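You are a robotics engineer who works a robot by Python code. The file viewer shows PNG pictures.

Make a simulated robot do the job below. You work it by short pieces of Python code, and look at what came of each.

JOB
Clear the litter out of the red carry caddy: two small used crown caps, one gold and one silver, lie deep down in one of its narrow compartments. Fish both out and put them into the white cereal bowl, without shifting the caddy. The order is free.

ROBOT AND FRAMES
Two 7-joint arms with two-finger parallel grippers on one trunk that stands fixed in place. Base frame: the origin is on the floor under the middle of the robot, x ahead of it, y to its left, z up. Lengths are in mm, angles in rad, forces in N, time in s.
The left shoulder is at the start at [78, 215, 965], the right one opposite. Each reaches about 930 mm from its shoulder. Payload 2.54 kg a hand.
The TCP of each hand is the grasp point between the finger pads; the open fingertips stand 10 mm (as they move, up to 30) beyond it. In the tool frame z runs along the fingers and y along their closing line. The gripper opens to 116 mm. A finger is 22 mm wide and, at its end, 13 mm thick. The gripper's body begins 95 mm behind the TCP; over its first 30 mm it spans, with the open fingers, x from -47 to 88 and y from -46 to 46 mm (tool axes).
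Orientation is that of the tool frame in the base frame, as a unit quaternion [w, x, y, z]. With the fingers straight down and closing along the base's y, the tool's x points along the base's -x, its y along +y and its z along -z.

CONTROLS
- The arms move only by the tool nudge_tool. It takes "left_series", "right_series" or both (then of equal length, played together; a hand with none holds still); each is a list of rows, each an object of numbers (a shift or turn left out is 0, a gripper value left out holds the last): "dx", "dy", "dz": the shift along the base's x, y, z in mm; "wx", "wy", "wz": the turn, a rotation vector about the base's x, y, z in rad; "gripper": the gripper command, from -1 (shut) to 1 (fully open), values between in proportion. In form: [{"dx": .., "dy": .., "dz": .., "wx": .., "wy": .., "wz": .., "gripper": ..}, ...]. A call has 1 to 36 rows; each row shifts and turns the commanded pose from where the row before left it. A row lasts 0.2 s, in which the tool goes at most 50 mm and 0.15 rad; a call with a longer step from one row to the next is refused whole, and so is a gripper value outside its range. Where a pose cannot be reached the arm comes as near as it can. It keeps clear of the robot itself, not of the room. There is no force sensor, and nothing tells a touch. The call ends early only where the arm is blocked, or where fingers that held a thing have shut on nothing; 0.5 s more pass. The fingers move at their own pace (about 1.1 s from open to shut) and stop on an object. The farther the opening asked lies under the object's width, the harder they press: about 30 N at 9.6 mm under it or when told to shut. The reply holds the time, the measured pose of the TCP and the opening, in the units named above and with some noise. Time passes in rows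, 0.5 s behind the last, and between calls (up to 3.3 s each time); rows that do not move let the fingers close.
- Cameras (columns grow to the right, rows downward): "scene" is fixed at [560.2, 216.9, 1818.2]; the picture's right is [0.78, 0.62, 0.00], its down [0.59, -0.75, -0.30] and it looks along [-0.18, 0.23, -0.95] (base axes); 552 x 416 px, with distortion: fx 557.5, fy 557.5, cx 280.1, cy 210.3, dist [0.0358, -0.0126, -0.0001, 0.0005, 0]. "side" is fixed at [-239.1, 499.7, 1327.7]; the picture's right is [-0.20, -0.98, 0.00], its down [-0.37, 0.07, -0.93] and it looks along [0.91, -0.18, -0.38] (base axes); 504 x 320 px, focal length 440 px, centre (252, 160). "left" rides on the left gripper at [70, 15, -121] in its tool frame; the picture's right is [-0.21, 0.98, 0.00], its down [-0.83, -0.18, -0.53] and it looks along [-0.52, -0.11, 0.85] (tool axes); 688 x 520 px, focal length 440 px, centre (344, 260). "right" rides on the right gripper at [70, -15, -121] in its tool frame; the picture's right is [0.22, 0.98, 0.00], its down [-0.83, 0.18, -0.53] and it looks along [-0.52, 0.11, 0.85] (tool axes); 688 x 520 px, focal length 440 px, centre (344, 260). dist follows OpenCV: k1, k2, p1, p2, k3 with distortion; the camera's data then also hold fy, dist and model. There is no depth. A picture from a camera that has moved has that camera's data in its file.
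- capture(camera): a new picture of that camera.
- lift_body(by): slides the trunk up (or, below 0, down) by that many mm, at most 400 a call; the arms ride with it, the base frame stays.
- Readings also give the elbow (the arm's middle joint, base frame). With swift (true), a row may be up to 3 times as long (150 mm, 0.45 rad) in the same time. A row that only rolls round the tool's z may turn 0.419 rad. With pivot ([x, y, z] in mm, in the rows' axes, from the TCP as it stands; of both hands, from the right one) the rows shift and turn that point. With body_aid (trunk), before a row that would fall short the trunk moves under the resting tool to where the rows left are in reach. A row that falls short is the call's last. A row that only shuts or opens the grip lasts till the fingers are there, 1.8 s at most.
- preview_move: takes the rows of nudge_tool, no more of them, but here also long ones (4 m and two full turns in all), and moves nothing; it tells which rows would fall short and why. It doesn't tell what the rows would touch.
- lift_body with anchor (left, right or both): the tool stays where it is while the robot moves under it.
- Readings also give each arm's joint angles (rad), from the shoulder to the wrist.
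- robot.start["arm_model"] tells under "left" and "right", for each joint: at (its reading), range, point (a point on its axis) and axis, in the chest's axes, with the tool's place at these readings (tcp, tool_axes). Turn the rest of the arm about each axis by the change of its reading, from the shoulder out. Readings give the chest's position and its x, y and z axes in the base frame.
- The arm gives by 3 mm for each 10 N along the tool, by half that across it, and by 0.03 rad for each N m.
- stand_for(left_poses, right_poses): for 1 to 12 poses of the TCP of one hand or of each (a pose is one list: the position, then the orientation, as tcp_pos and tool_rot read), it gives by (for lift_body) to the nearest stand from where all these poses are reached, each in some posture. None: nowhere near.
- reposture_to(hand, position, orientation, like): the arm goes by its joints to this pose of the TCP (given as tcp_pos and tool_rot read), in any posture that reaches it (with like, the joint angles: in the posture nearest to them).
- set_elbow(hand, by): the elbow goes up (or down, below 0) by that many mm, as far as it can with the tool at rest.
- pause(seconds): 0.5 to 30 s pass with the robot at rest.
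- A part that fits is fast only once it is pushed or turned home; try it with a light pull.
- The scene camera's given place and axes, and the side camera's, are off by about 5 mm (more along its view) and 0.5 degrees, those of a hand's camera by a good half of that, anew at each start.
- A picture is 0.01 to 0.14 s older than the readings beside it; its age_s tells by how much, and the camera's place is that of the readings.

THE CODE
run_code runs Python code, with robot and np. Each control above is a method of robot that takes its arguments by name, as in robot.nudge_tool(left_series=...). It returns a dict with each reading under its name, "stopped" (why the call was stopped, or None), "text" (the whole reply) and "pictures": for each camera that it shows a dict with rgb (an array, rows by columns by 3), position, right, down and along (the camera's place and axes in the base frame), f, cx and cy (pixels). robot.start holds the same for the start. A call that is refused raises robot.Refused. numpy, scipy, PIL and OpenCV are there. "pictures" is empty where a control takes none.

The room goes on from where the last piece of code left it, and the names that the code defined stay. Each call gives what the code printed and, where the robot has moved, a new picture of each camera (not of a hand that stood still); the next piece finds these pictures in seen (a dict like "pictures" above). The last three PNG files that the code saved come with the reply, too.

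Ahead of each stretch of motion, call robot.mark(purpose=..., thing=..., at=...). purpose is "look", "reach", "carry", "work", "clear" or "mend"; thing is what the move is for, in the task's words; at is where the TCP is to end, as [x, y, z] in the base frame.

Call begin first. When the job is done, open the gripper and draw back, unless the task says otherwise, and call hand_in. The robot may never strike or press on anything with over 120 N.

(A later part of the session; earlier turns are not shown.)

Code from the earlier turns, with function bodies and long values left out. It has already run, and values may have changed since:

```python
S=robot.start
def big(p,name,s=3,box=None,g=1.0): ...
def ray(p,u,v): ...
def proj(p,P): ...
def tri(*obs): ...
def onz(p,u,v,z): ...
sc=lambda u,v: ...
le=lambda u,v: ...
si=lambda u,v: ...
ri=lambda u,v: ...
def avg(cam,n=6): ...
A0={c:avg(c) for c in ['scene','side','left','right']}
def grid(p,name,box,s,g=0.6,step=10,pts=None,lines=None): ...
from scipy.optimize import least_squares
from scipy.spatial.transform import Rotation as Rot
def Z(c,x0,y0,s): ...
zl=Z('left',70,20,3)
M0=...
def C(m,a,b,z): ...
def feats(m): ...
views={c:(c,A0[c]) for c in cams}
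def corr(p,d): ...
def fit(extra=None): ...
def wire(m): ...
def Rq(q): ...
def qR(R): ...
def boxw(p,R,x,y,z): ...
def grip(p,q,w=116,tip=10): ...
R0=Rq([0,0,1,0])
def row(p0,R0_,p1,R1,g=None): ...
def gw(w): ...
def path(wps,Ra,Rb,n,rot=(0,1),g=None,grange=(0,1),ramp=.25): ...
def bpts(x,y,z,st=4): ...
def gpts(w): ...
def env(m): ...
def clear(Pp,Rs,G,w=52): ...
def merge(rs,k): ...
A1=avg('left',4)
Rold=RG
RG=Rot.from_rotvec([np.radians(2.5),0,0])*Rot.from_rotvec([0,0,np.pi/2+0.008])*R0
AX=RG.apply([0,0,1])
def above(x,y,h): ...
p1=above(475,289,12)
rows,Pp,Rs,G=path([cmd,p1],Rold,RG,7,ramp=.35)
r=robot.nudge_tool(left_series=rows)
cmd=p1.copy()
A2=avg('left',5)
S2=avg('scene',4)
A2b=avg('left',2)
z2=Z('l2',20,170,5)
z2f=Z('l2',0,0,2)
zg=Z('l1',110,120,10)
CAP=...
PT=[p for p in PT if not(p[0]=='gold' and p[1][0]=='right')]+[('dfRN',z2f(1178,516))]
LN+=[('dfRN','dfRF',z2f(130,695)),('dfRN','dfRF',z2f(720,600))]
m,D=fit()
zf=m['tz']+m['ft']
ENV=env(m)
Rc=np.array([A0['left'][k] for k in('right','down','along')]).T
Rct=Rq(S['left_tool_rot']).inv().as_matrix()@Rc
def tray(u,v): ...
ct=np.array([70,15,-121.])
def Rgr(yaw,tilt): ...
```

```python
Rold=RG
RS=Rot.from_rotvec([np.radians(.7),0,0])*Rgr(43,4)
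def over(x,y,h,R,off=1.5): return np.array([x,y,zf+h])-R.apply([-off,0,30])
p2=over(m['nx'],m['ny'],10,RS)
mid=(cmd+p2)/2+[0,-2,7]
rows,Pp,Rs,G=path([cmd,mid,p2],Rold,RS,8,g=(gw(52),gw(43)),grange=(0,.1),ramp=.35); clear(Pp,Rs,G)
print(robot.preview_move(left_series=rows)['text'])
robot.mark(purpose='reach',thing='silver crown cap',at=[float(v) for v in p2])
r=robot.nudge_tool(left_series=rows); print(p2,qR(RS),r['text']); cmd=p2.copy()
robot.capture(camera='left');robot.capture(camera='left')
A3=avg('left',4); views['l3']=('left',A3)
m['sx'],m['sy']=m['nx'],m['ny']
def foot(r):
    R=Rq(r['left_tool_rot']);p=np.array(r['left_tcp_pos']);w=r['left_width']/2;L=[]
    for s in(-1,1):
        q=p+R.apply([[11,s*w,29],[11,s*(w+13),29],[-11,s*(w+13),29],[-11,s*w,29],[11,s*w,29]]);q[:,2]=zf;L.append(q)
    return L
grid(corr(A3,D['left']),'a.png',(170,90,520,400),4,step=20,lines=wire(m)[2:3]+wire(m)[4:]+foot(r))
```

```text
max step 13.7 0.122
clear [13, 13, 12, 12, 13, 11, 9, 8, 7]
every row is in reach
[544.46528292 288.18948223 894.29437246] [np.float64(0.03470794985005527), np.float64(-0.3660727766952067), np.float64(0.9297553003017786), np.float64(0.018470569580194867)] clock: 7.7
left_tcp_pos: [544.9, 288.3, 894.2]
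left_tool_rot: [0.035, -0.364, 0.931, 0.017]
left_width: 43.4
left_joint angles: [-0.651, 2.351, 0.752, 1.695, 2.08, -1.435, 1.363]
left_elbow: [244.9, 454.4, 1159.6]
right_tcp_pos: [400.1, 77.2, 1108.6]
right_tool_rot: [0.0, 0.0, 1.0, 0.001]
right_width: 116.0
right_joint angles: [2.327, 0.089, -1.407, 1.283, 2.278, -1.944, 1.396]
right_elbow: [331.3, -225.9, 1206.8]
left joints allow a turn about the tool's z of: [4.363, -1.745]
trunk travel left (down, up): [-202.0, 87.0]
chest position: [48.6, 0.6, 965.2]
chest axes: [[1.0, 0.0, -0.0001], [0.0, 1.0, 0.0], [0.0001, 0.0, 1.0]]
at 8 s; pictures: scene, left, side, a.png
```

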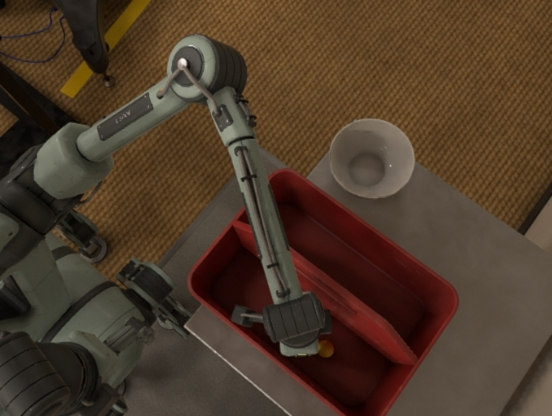

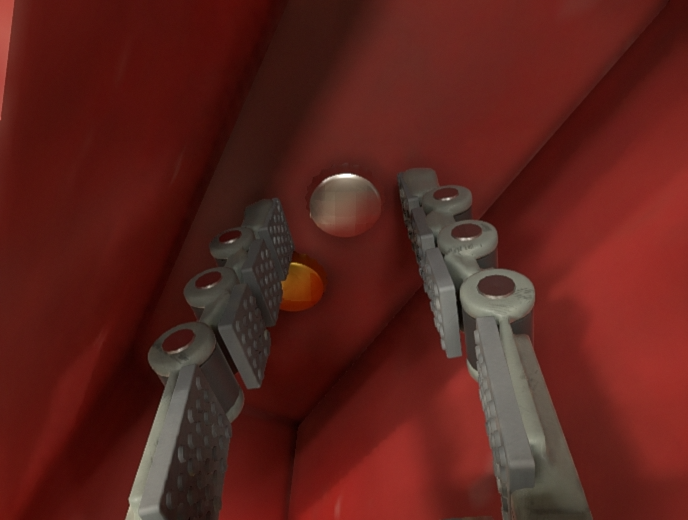

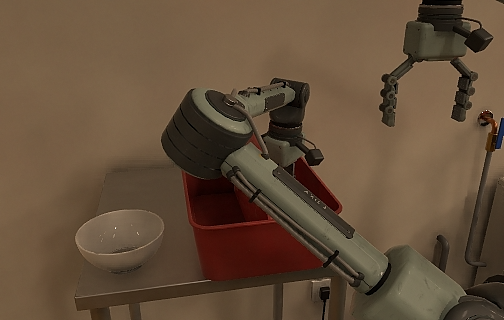

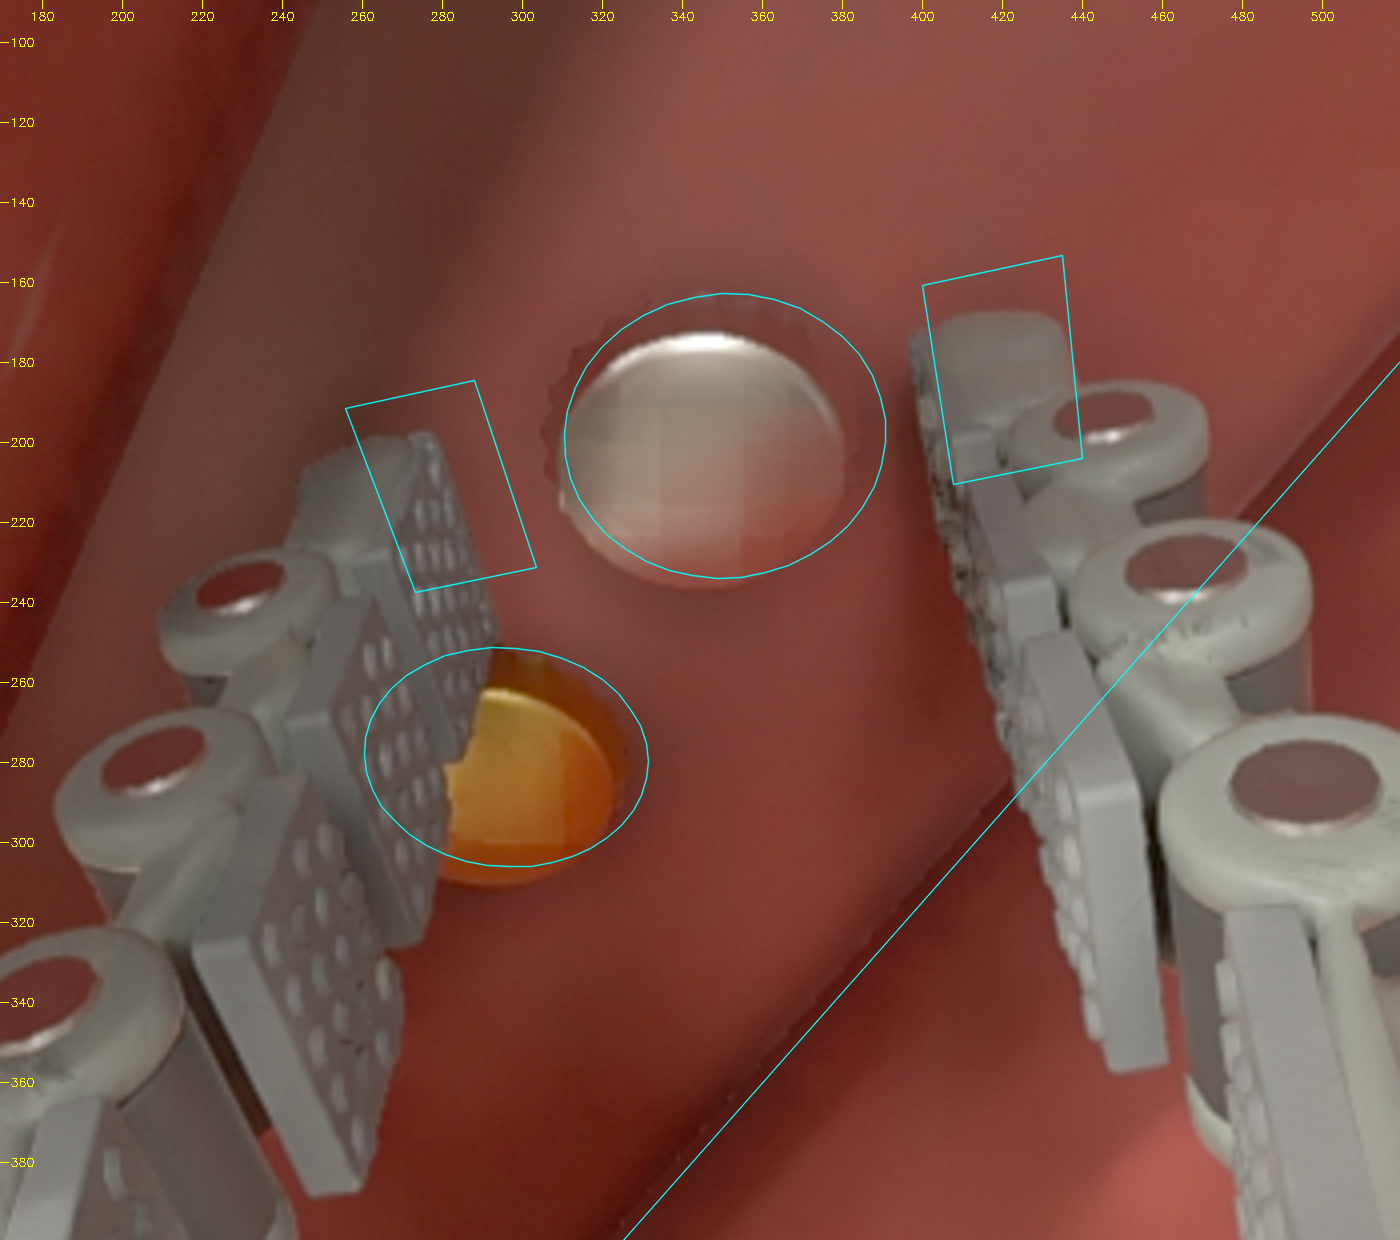

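```python
p3=cmd+RS.apply([0,-1.0,9.2])
rows,Pp,Rs,G=path([cmd,p3],RS,RS,3,ramp=.35)
rows+=[{'gripper':gw(23)},{}]
robot.mark(purpose='reach',thing='silver crown cap',at=[float(v) for v in p3])
r=robot.nudge_tool(left_series=rows); print(p3,r['text']); cmd=p3.copy()
A4=avg('left',3)
grid(A4,'a.png',(170,90,520,400),4,step=20)
```

```text
max step 4.7 0.0
[545.61663451 288.00795203 885.1138803 ] clock: 9.8
left_tcp_pos: [545.7, 288.3, 887.8]
left_tool_rot: [0.035, -0.364, 0.931, 0.016]
left_width: 29.7
left_joint angles: [-0.66, 2.353, 0.747, 1.702, 2.073, -1.421, 1.368]
left_elbow: [246.8, 453.9, 1159.8]
right_tcp_pos: [400.1, 77.2, 1108.6]
right_tool_rot: [0.0, 0.0, 1.0, 0.001]
right_width: 116.0
right_joint angles: [2.327, 0.089, -1.407, 1.283, 2.278, -1.944, 1.396]
right_elbow: [331.3, -225.9, 1206.8]
left joints allow a turn about the tool's z of: [4.363, -1.745]
trunk travel left (down, up): [-202.0, 87.0]
chest position: [48.6, 0.6, 965.2]
chest axes: [[1.0, 0.0, 0.0], [0.0, 1.0, 0.0], [0.0, 0.0, 1.0]]
at 10 s; pictures: scene, left, side, a.png
```

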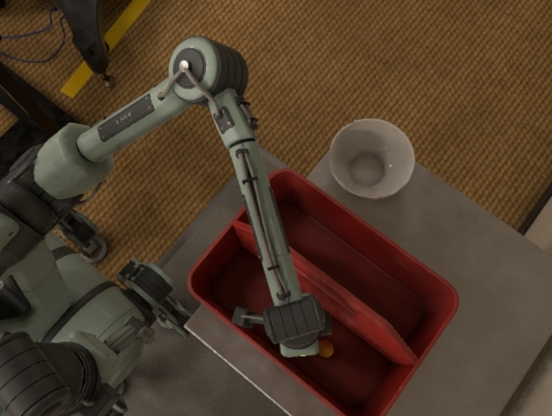

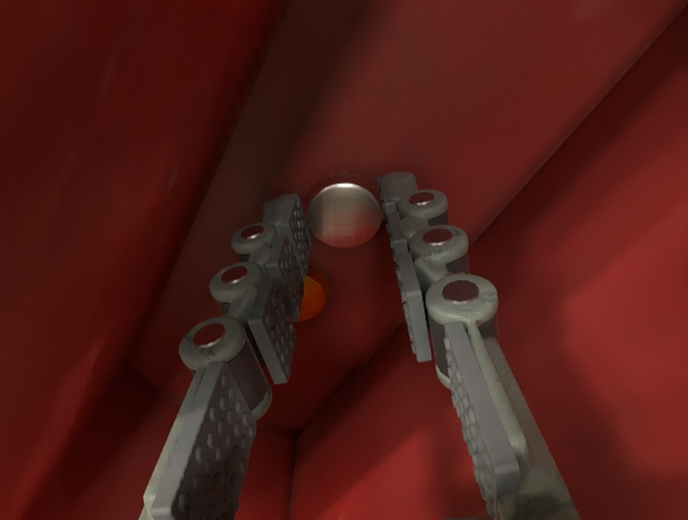

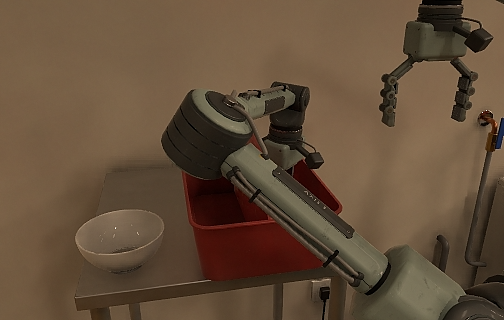

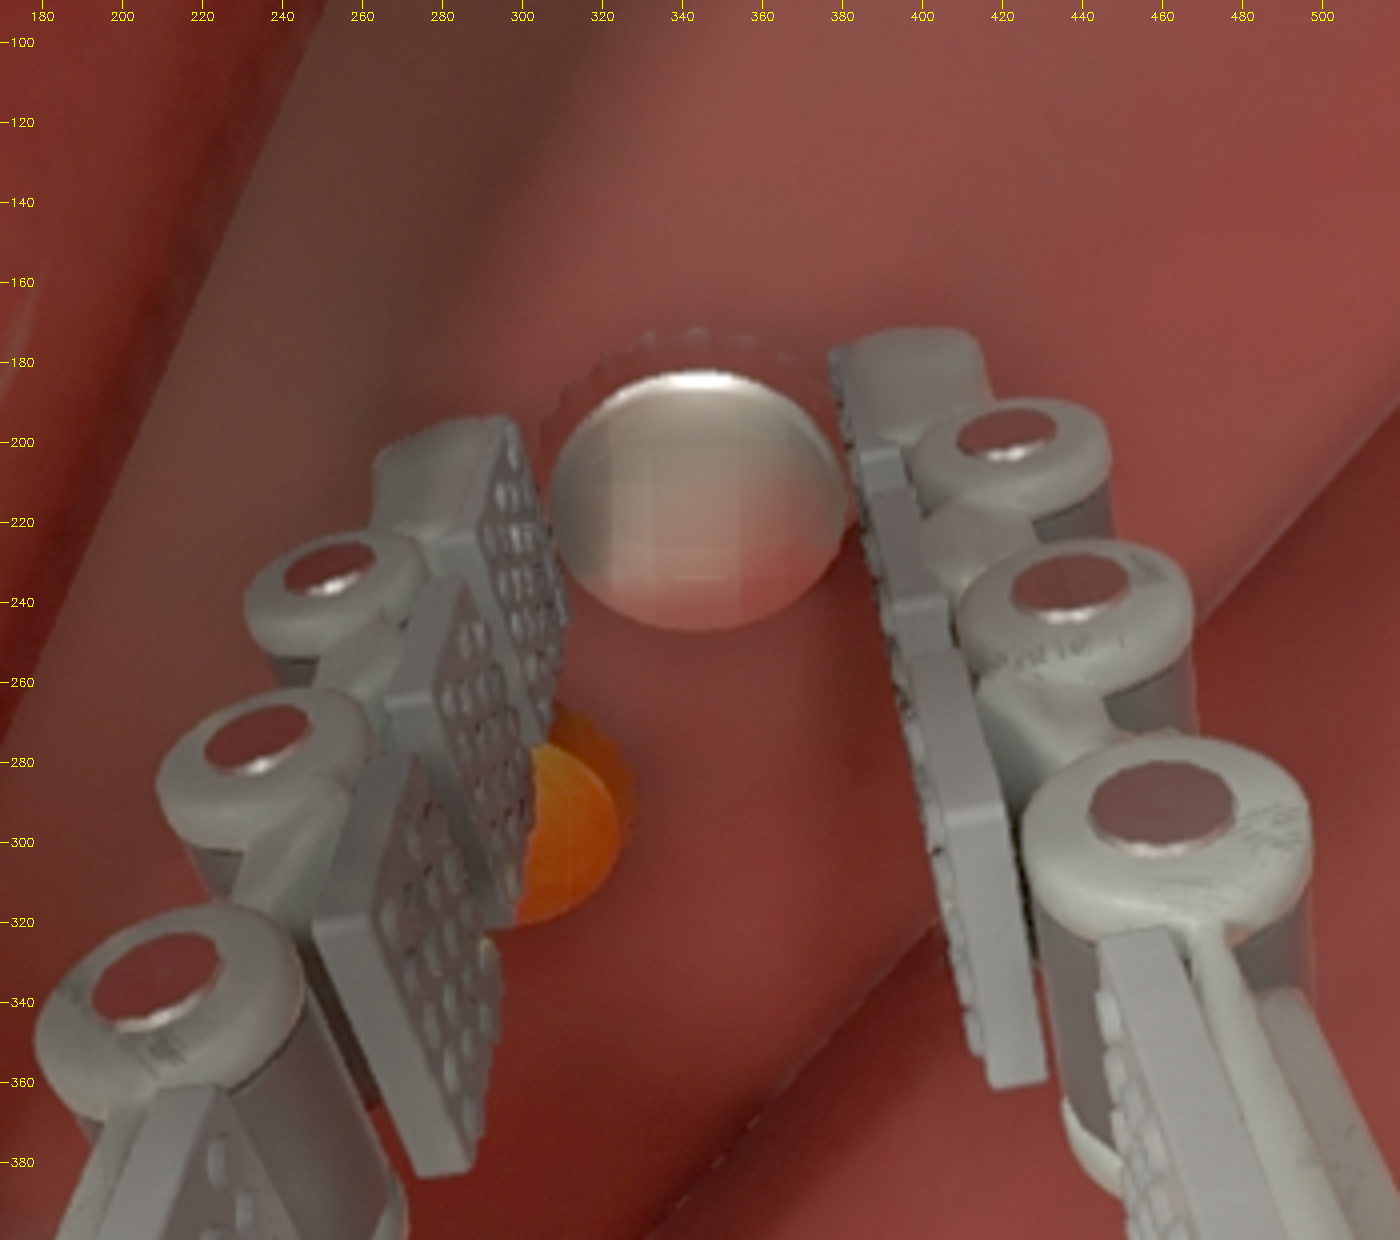

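```python
p4=cmd+[-14,-7,100]
rows,Pp,Rs,G=path([cmd,cmd+[-2,-3.5,40],p4],RS,RS,6,ramp=.4); clear(Pp,Rs,G,30)
robot.mark(purpose='carry',thing='silver crown cap',at=[float(v) for v in p4])
r=robot.nudge_tool(left_series=rows); print(p4,r['text']); cmd=p4.copy()
A5=avg('left',3)
grid(A5,'a.png',(170,90,520,400),4,step=20)
zs0=Z('scene',180,110,4)
FB=[zs0(672,232),zs0(820,240),zs0(745,170),zs0(748,306),zl(1235,350),zl(1443,305),zl(1360,226),zl(1312,430)]
def rb(x):
    o=[]
    for c,u,v in FB:
        X=onz(corr(A0[c],D[c]),u,v,x[2]); o.append(np.hypot(*(ray(corr(A0[c],D[c]),u,v)[0][:2]+ray(corr(A0[c],D[c]),u,v)[1][:2]*(x[2]-ray(corr(A0[c],D[c]),u,v)[0][2])/ray(corr(A0[c],D[c]),u,v)[1][2]-x[:2]))-x[3])
    return o
o=least_squares(rb,[461,593,860,30]); print('bowl floor',o.x,o.fun.round(1))
```

```text
max step 27.3 0.0
clear [8, 8, 10, 12, 14, 17, 17]
[531.61663451 281.00795203 985.1138803 ] clock: 11.3
left_tcp_pos: [531.8, 280.6, 987.3]
left_tool_rot: [0.035, -0.364, 0.931, 0.017]
left_width: 29.7
left_joint angles: [-0.545, 2.4, 0.822, 1.585, 2.18, -1.62, 1.326]
left_elbow: [229.4, 439.3, 1188.8]
right_tcp_pos: [400.1, 77.2, 1108.5]
right_tool_rot: [0.0, 0.0, 1.0, 0.001]
right_width: 116.0
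right_joint angles: [2.327, 0.089, -1.407, 1.283, 2.278, -1.943, 1.398]
right_elbow: [331.3, -225.9, 1206.8]
left joints allow a turn about the tool's z of: [4.363, -1.745]
trunk travel left (down, up): [-202.0, 87.0]
chest position: [48.6, 0.6, 965.6]
chest axes: [[1.0, 0.0, 0.0], [0.0, 1.0, 0.0], [0.0, 0.0, 1.0]]
bowl floor [461.41932028 592.62778138 864.2205492   33.80212951] [ 0.5 -0.4 -1.1 -0.1 -0.4  1.   0.2  0.3]
at 11 s; pictures: scene, left, side, a.png
```

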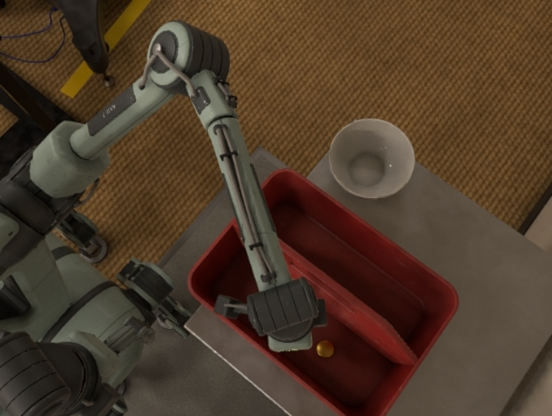

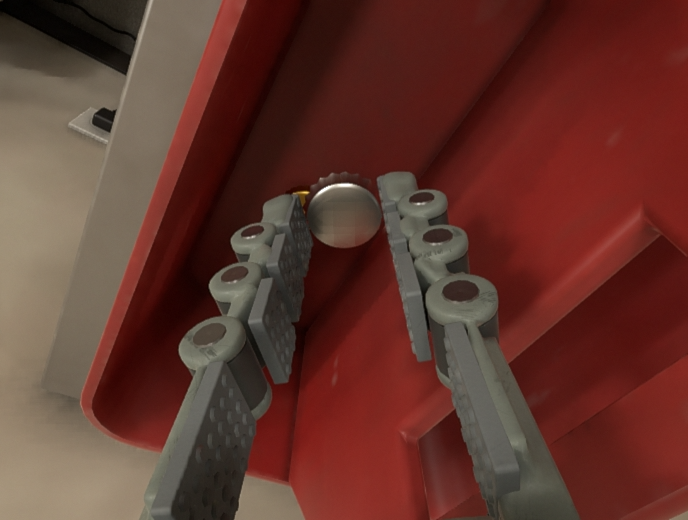

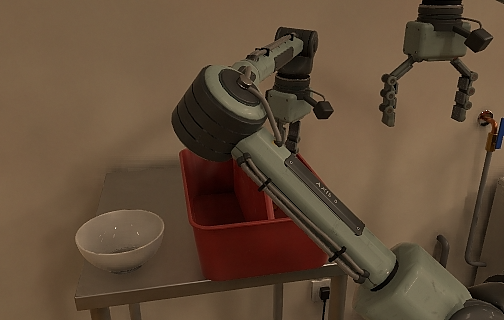

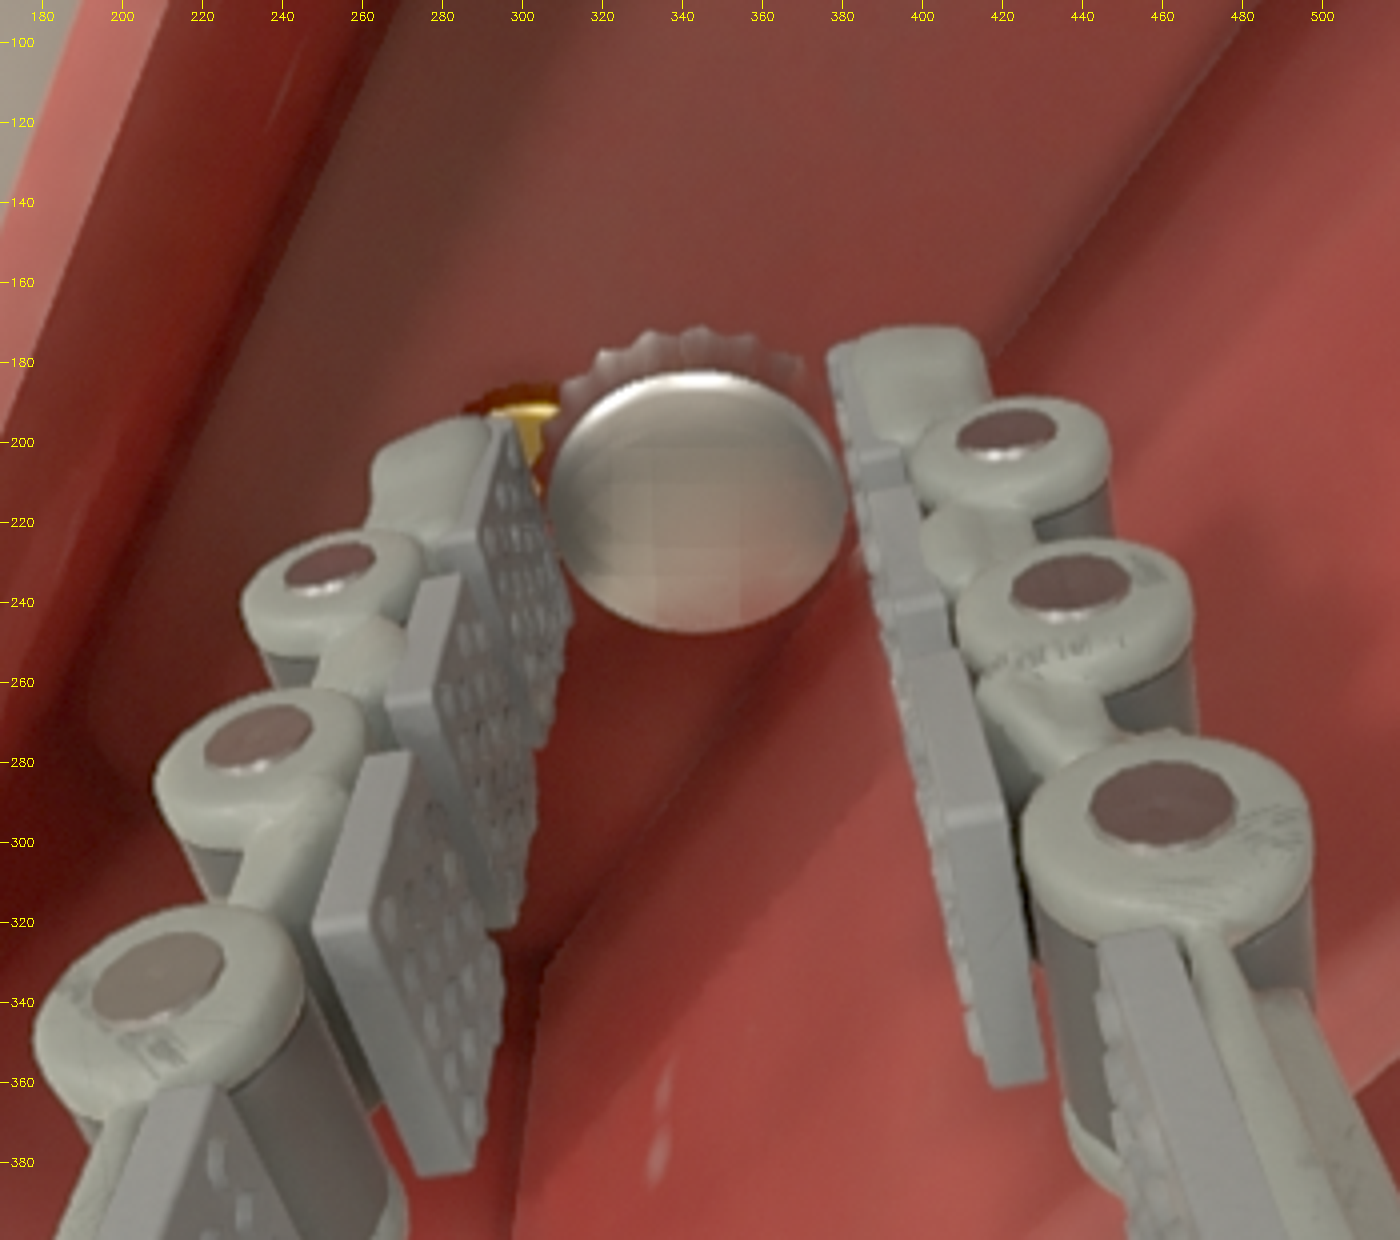

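```python
cmd=np.array(r['left_tcp_pos'])
ux=-RS.apply([1,0,0]); ux[2]=0; ux/=np.linalg.norm(ux)
def bowlpose(o): 
    p=np.array([461.5,593,0])+ux*o-RS.apply([0,0,30]); p[2]=902; return p
p5=bowlpose(15)
rows,Pp,Rs,G=path([cmd,(505,285,1070),(490,310,1108),(480,350,1119),(474,440,1100),(471,555,1025),(470,597,955),p5],RS,RS,18); clear(Pp,Rs,G,30)
t=robot.preview_move(left_series=rows)['text']; print(t)
if t.startswith('every'):
    robot.mark(purpose='carry',thing='silver crown cap',at=[float(v) for v in p5])
    r=robot.nudge_tool(left_series=rows); print(p5,r['text'])
    A6=avg('left',3); grid(A6,'a.png',(0,0,688,520),2,g=.9,step=20)
```

```text
max step 40.5 0.0
clear [18, 19, 22, 21, 19, 18, 21, 25, 27, 54, 82, 60, 50, 55, 37, 24, 17, 6, 3]
every row is in reach
[470.94658006 601.42998141 902.        ] clock: 15.3
left_tcp_pos: [471.7, 601.8, 900.2]
left_tool_rot: [0.035, -0.365, 0.93, 0.017]
left_width: 29.7
left_joint angles: [-0.222, 1.941, 0.283, 1.368, 1.864, -1.627, 0.653]
left_elbow: [124.8, 535.7, 1087.5]
right_tcp_pos: [400.1, 77.1, 1108.6]
right_tool_rot: [0.0, 0.0, 1.0, 0.001]
right_width: 116.0
right_joint angles: [2.327, 0.089, -1.407, 1.283, 2.278, -1.944, 1.396]
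right_elbow: [331.3, -225.9, 1206.8]
left joints allow a turn about the tool's z of: [3.665, -2.443]
trunk travel left (down, up): [-202.0, 87.0]
chest position: [48.6, 0.6, 965.1]
chest axes: [[1.0, 0.0, -0.0001], [0.0, 1.0, 0.0], [0.0001, 0.0, 1.0]]
at 15 s; pictures: scene, left, side, a.png
```

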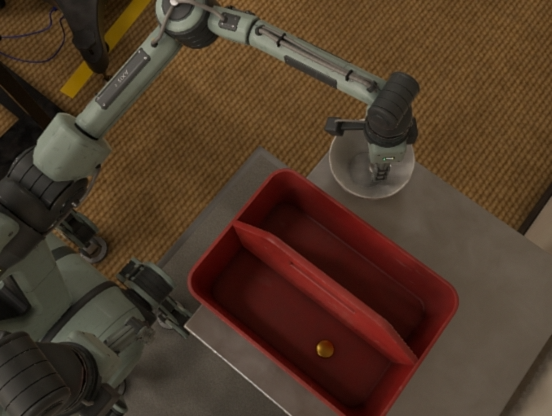

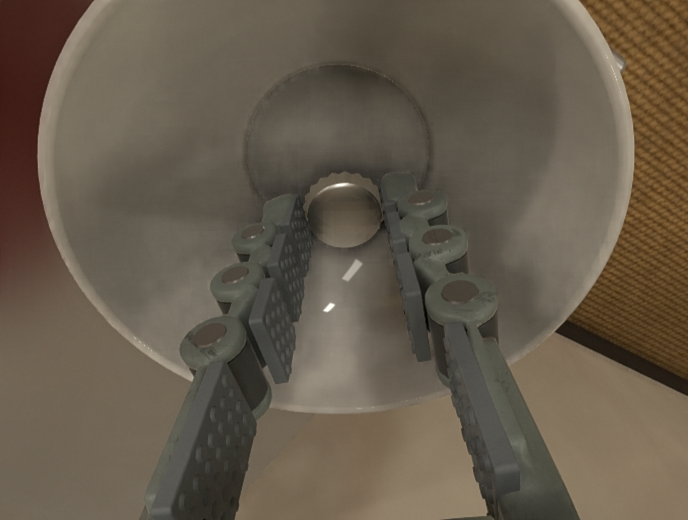

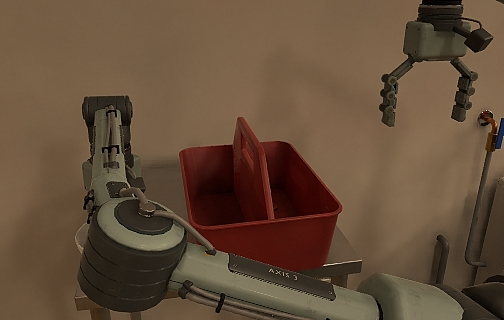

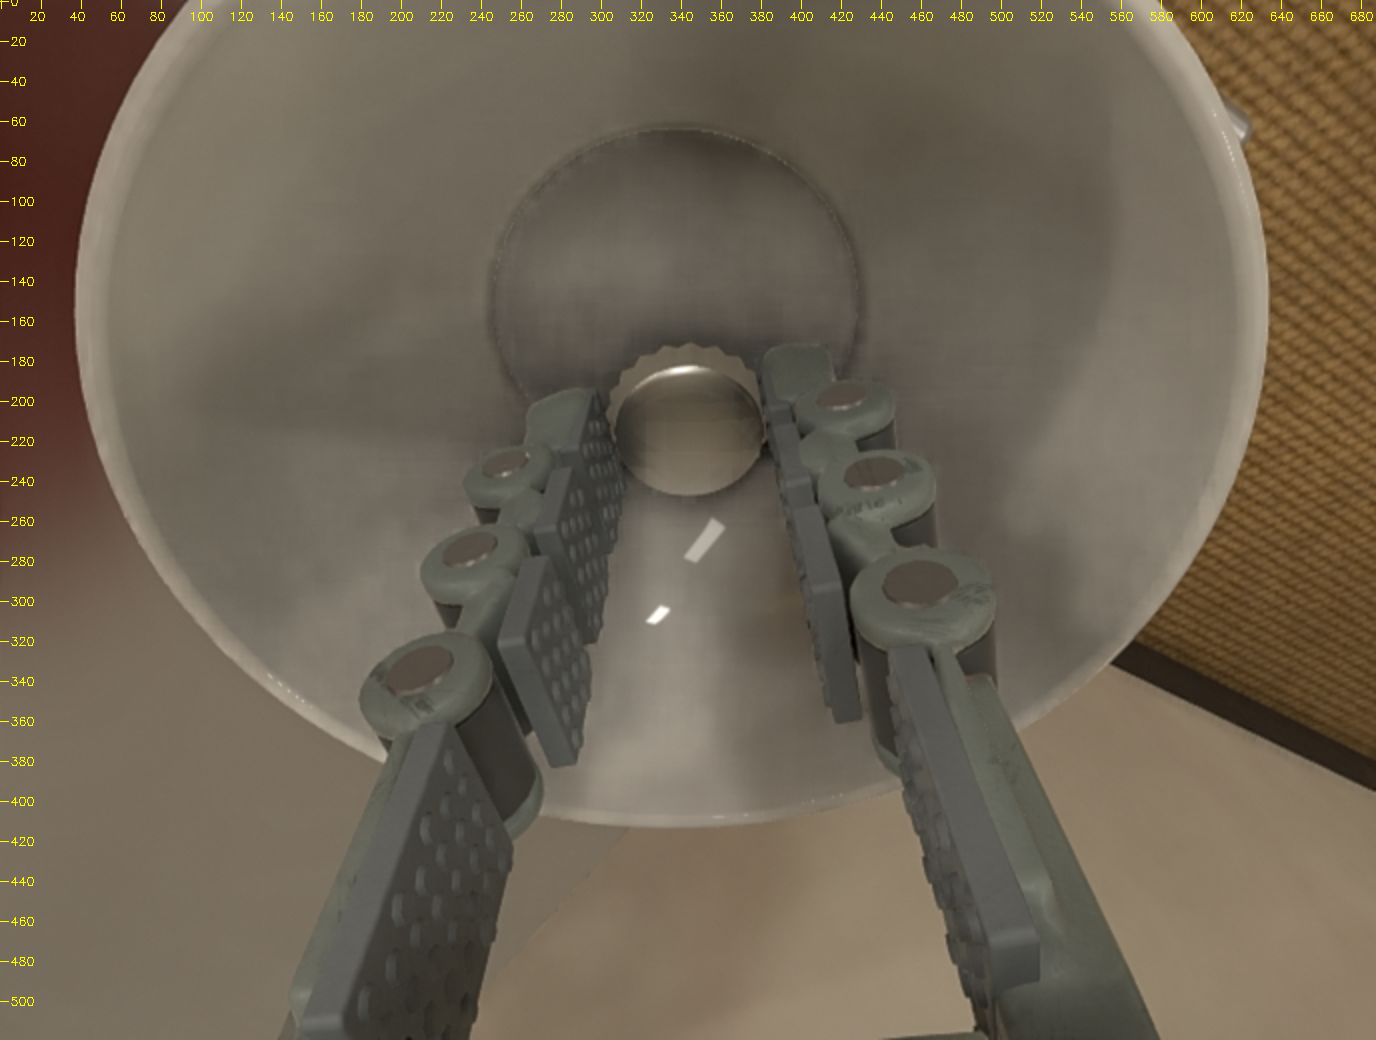

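```python
cmd=np.array(r['left_tcp_pos'])-[0.5,0,0.2]
p6=over(m['gx'],m['gy']-.7,12,RS)
rows,Pp,Rs,G=path([cmd,(469,597,955),(470,555,1025),(474,440,1100),(484,350,1120),(505,305,1104),(540,281,1055),(580,279,980),p6+[-2,-4,35],p6],RS,RS,22,g=(gw(37),gw(44)),grange=(.15,.17)); clear(Pp,Rs,G,30)
t=robot.preview_move(left_series=rows)['text']; print(t)
if t.startswith('every'):
    robot.mark(purpose='clear',thing='silver crown cap',at=[float(v) for v in cmd])
    r=robot.nudge_tool(left_series=[{'gripper':gw(37)}]); print(r['left_width'],r['left_tcp_pos'])
    grid(robot.capture(camera='left')['pictures']['left'],'b.png',(170,40,520,350),3,g=.9,step=20)
    assert r['left_width']>34
    robot.mark(purpose='reach',thing='gold crown cap',at=[float(v) for v in p6])
    r=robot.nudge_tool(left_series=rows); print(p6,r['text'])
    robot.capture(camera='left');robot.capture(camera='left')
    A7=avg('left',3)
    grid(corr(A7,D['left']),'a.png',(170,90,520,400),4,step=20,lines=wire(m)[2:3]+wire(m)[4:5]+foot(r))
```

```text
max step 40.0 0.0
clear [0, 2, 11, 19, 27, 40, 51, 49, 68, 68, 42, 21, 27, 18, 16, 17, 18, 10, 8, 8, 8, 8, 8]
every row is in reach
36.3 [471.6, 601.9, 900.1]
[591.28880657 286.91349466 896.29437246] clock: 20.7
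left_tcp_pos: [591.4, 284.8, 897.4]
left_tool_rot: [0.035, -0.365, 0.93, 0.017]
left_width: 43.5
left_joint angles: [-0.799, 2.41, 0.873, 1.506, 2.047, -1.487, 1.309]
left_elbow: [281.6, 437.2, 1145.2]
right_tcp_pos: [400.1, 77.2, 1108.6]
right_tool_rot: [0.0, 0.0, 1.0, 0.001]
right_width: 116.0
right_joint angles: [2.325, 0.091, -1.407, 1.285, 2.278, -1.943, 1.398]
right_elbow: [330.1, -225.3, 1204.8]
left joints allow a turn about the tool's z of: [4.363, -1.745]
trunk travel left (down, up): [-202.0, 87.0]
chest position: [48.0, 0.3, 966.2]
chest axes: [[1.0, 0.0, 0.0], [0.0, 1.0, 0.0], [0.0, 0.0, 1.0]]
at 21 s; pictures: scene, left, side, b.png, a.png
```

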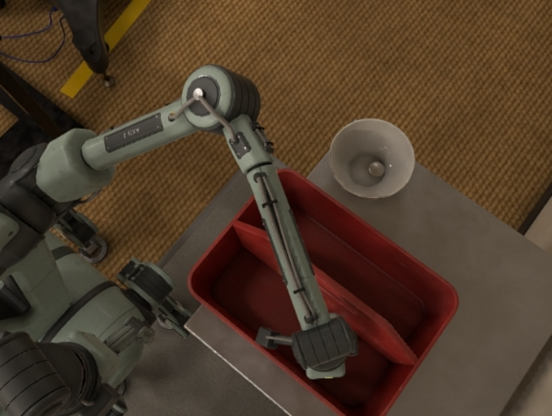

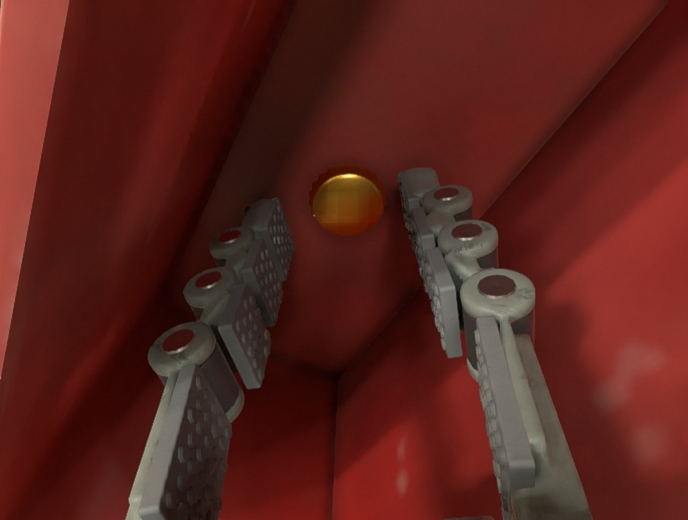

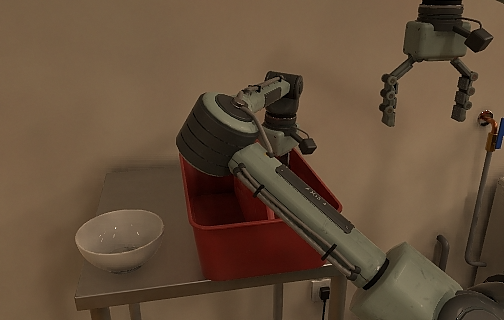

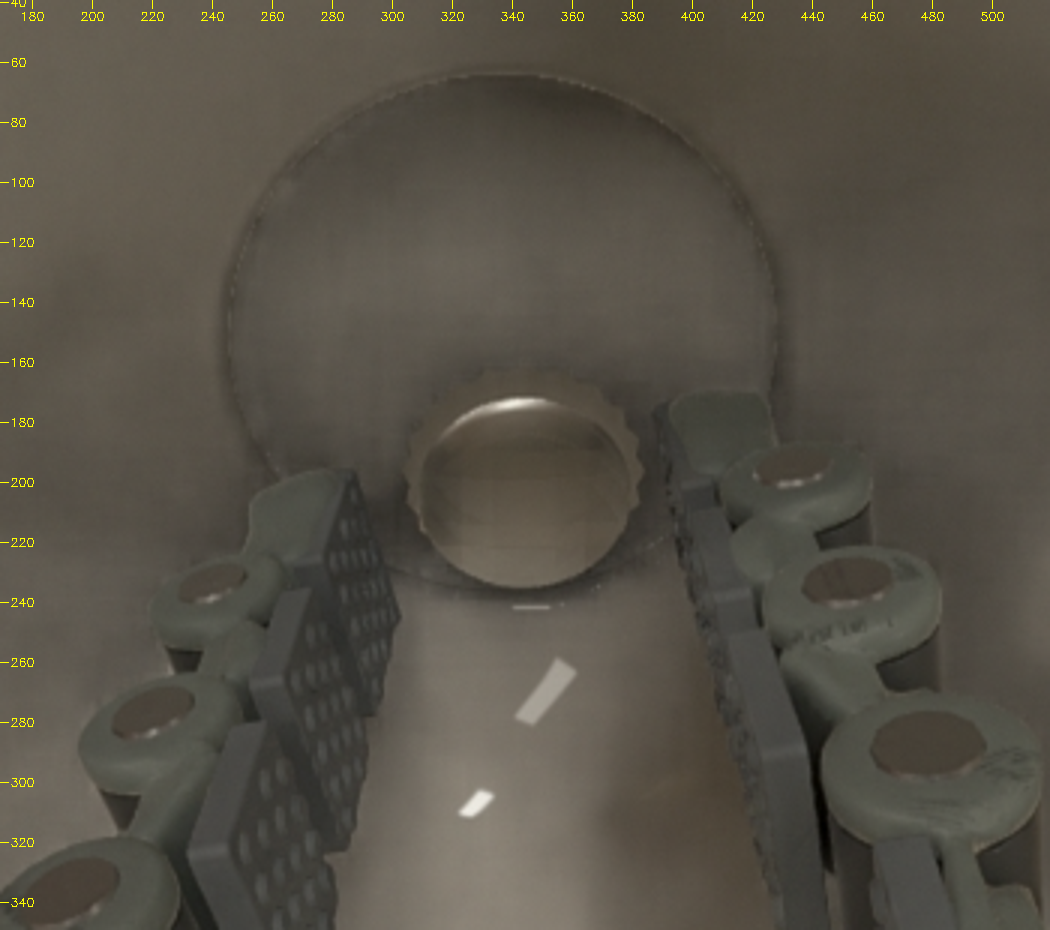

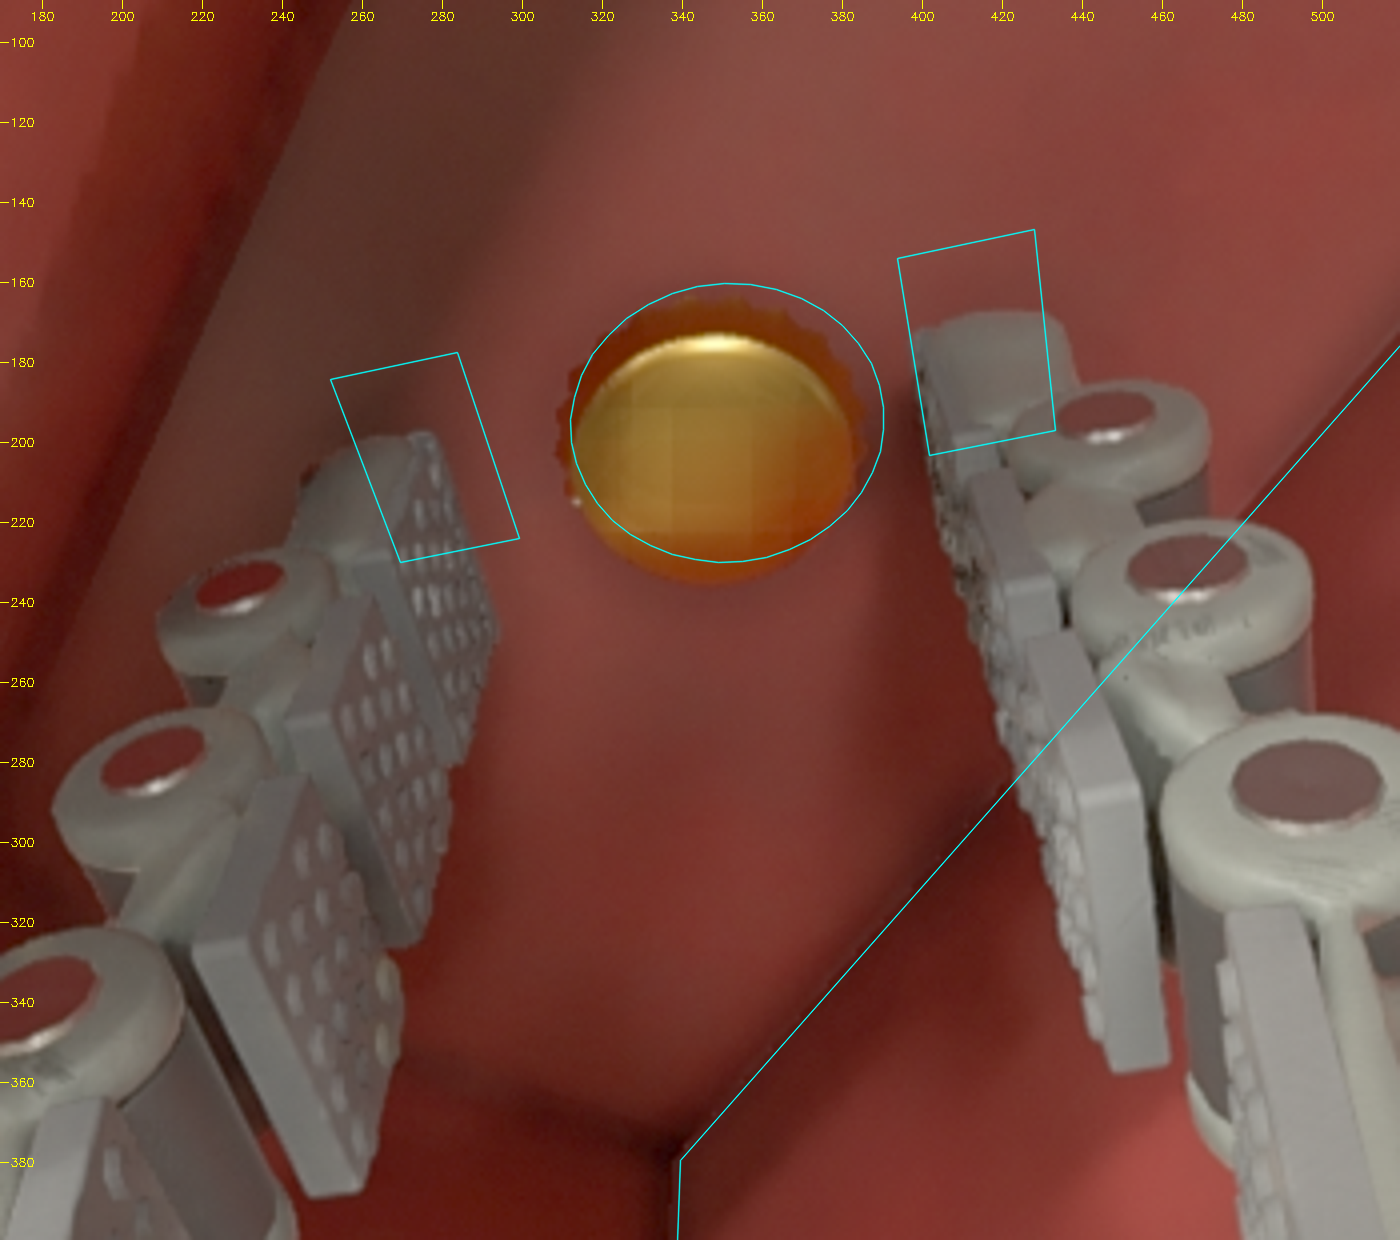

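```python
cmd=p6.copy(); p7=cmd+[1.0,1.4,-10.0]
rows,Pp,Rs,G=path([cmd,p7],RS,RS,3,ramp=.35); rows+=[{'gripper':gw(23)}]
robot.mark(purpose='reach',thing='gold crown cap',at=[float(v) for v in p7])
r=robot.nudge_tool(left_series=rows); print(p7,r['left_tcp_pos'],r['left_width']); cmd=p7.copy()
grid(robot.capture(camera='left')['pictures']['left'],'b.png',(170,90,520,400),3,step=20)
if 27<r['left_width']<33:
    p8=cmd+[-22,-7,100]
    rows,Pp,Rs,G=path([cmd,cmd+[-3,-3.5,40],p8],RS,RS,6,ramp=.4); clear(Pp,Rs,G,30)
    robot.mark(purpose='carry',thing='gold crown cap',at=[float(v) for v in p8])
    r=robot.nudge_tool(left_series=rows); print(p8,r['text']); cmd=p8.copy()
    grid(avg('left',3),'a.png',(170,90,520,400),3,step=20)
    grid(corr(avg('scene',3),D['scene']),'c.png',(310,105,430,210),8,lines=wire(m)[3:4])
```

```text
max step 5.2 0.0
[592.28880657 288.31349466 886.29437246] [592.4, 287.8, 886.8] 28.7
max step 27.8 0.0
clear [8, 8, 10, 12, 14, 17, 18]
[570.28880657 281.31349466 986.29437246] clock: 24.3
left_tcp_pos: [570.2, 280.4, 985.8]
left_tool_rot: [0.035, -0.365, 0.93, 0.017]
left_width: 28.7
left_joint angles: [-0.677, 2.44, 0.925, 1.436, 2.126, -1.662, 1.288]
left_elbow: [259.9, 429.5, 1172.1]
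right_tcp_pos: [400.0, 77.3, 1108.6]
right_tool_rot: [0.0, 0.0, 1.0, 0.001]
right_width: 116.0
right_joint angles: [2.328, 0.089, -1.407, 1.279, 2.278, -1.946, 1.396]
right_elbow: [328.5, -225.6, 1204.9]
left joints allow a turn about the tool's z of: [4.363, -1.745]
trunk travel left (down, up): [-202.0, 87.0]
chest position: [47.7, -0.6, 964.0]
chest axes: [[1.0, 0.0, 0.0], [0.0, 1.0, 0.0], [0.0, 0.0, 1.0]]
at 24 s; pictures: scene, left, side, b.png, a.png, c.png
```

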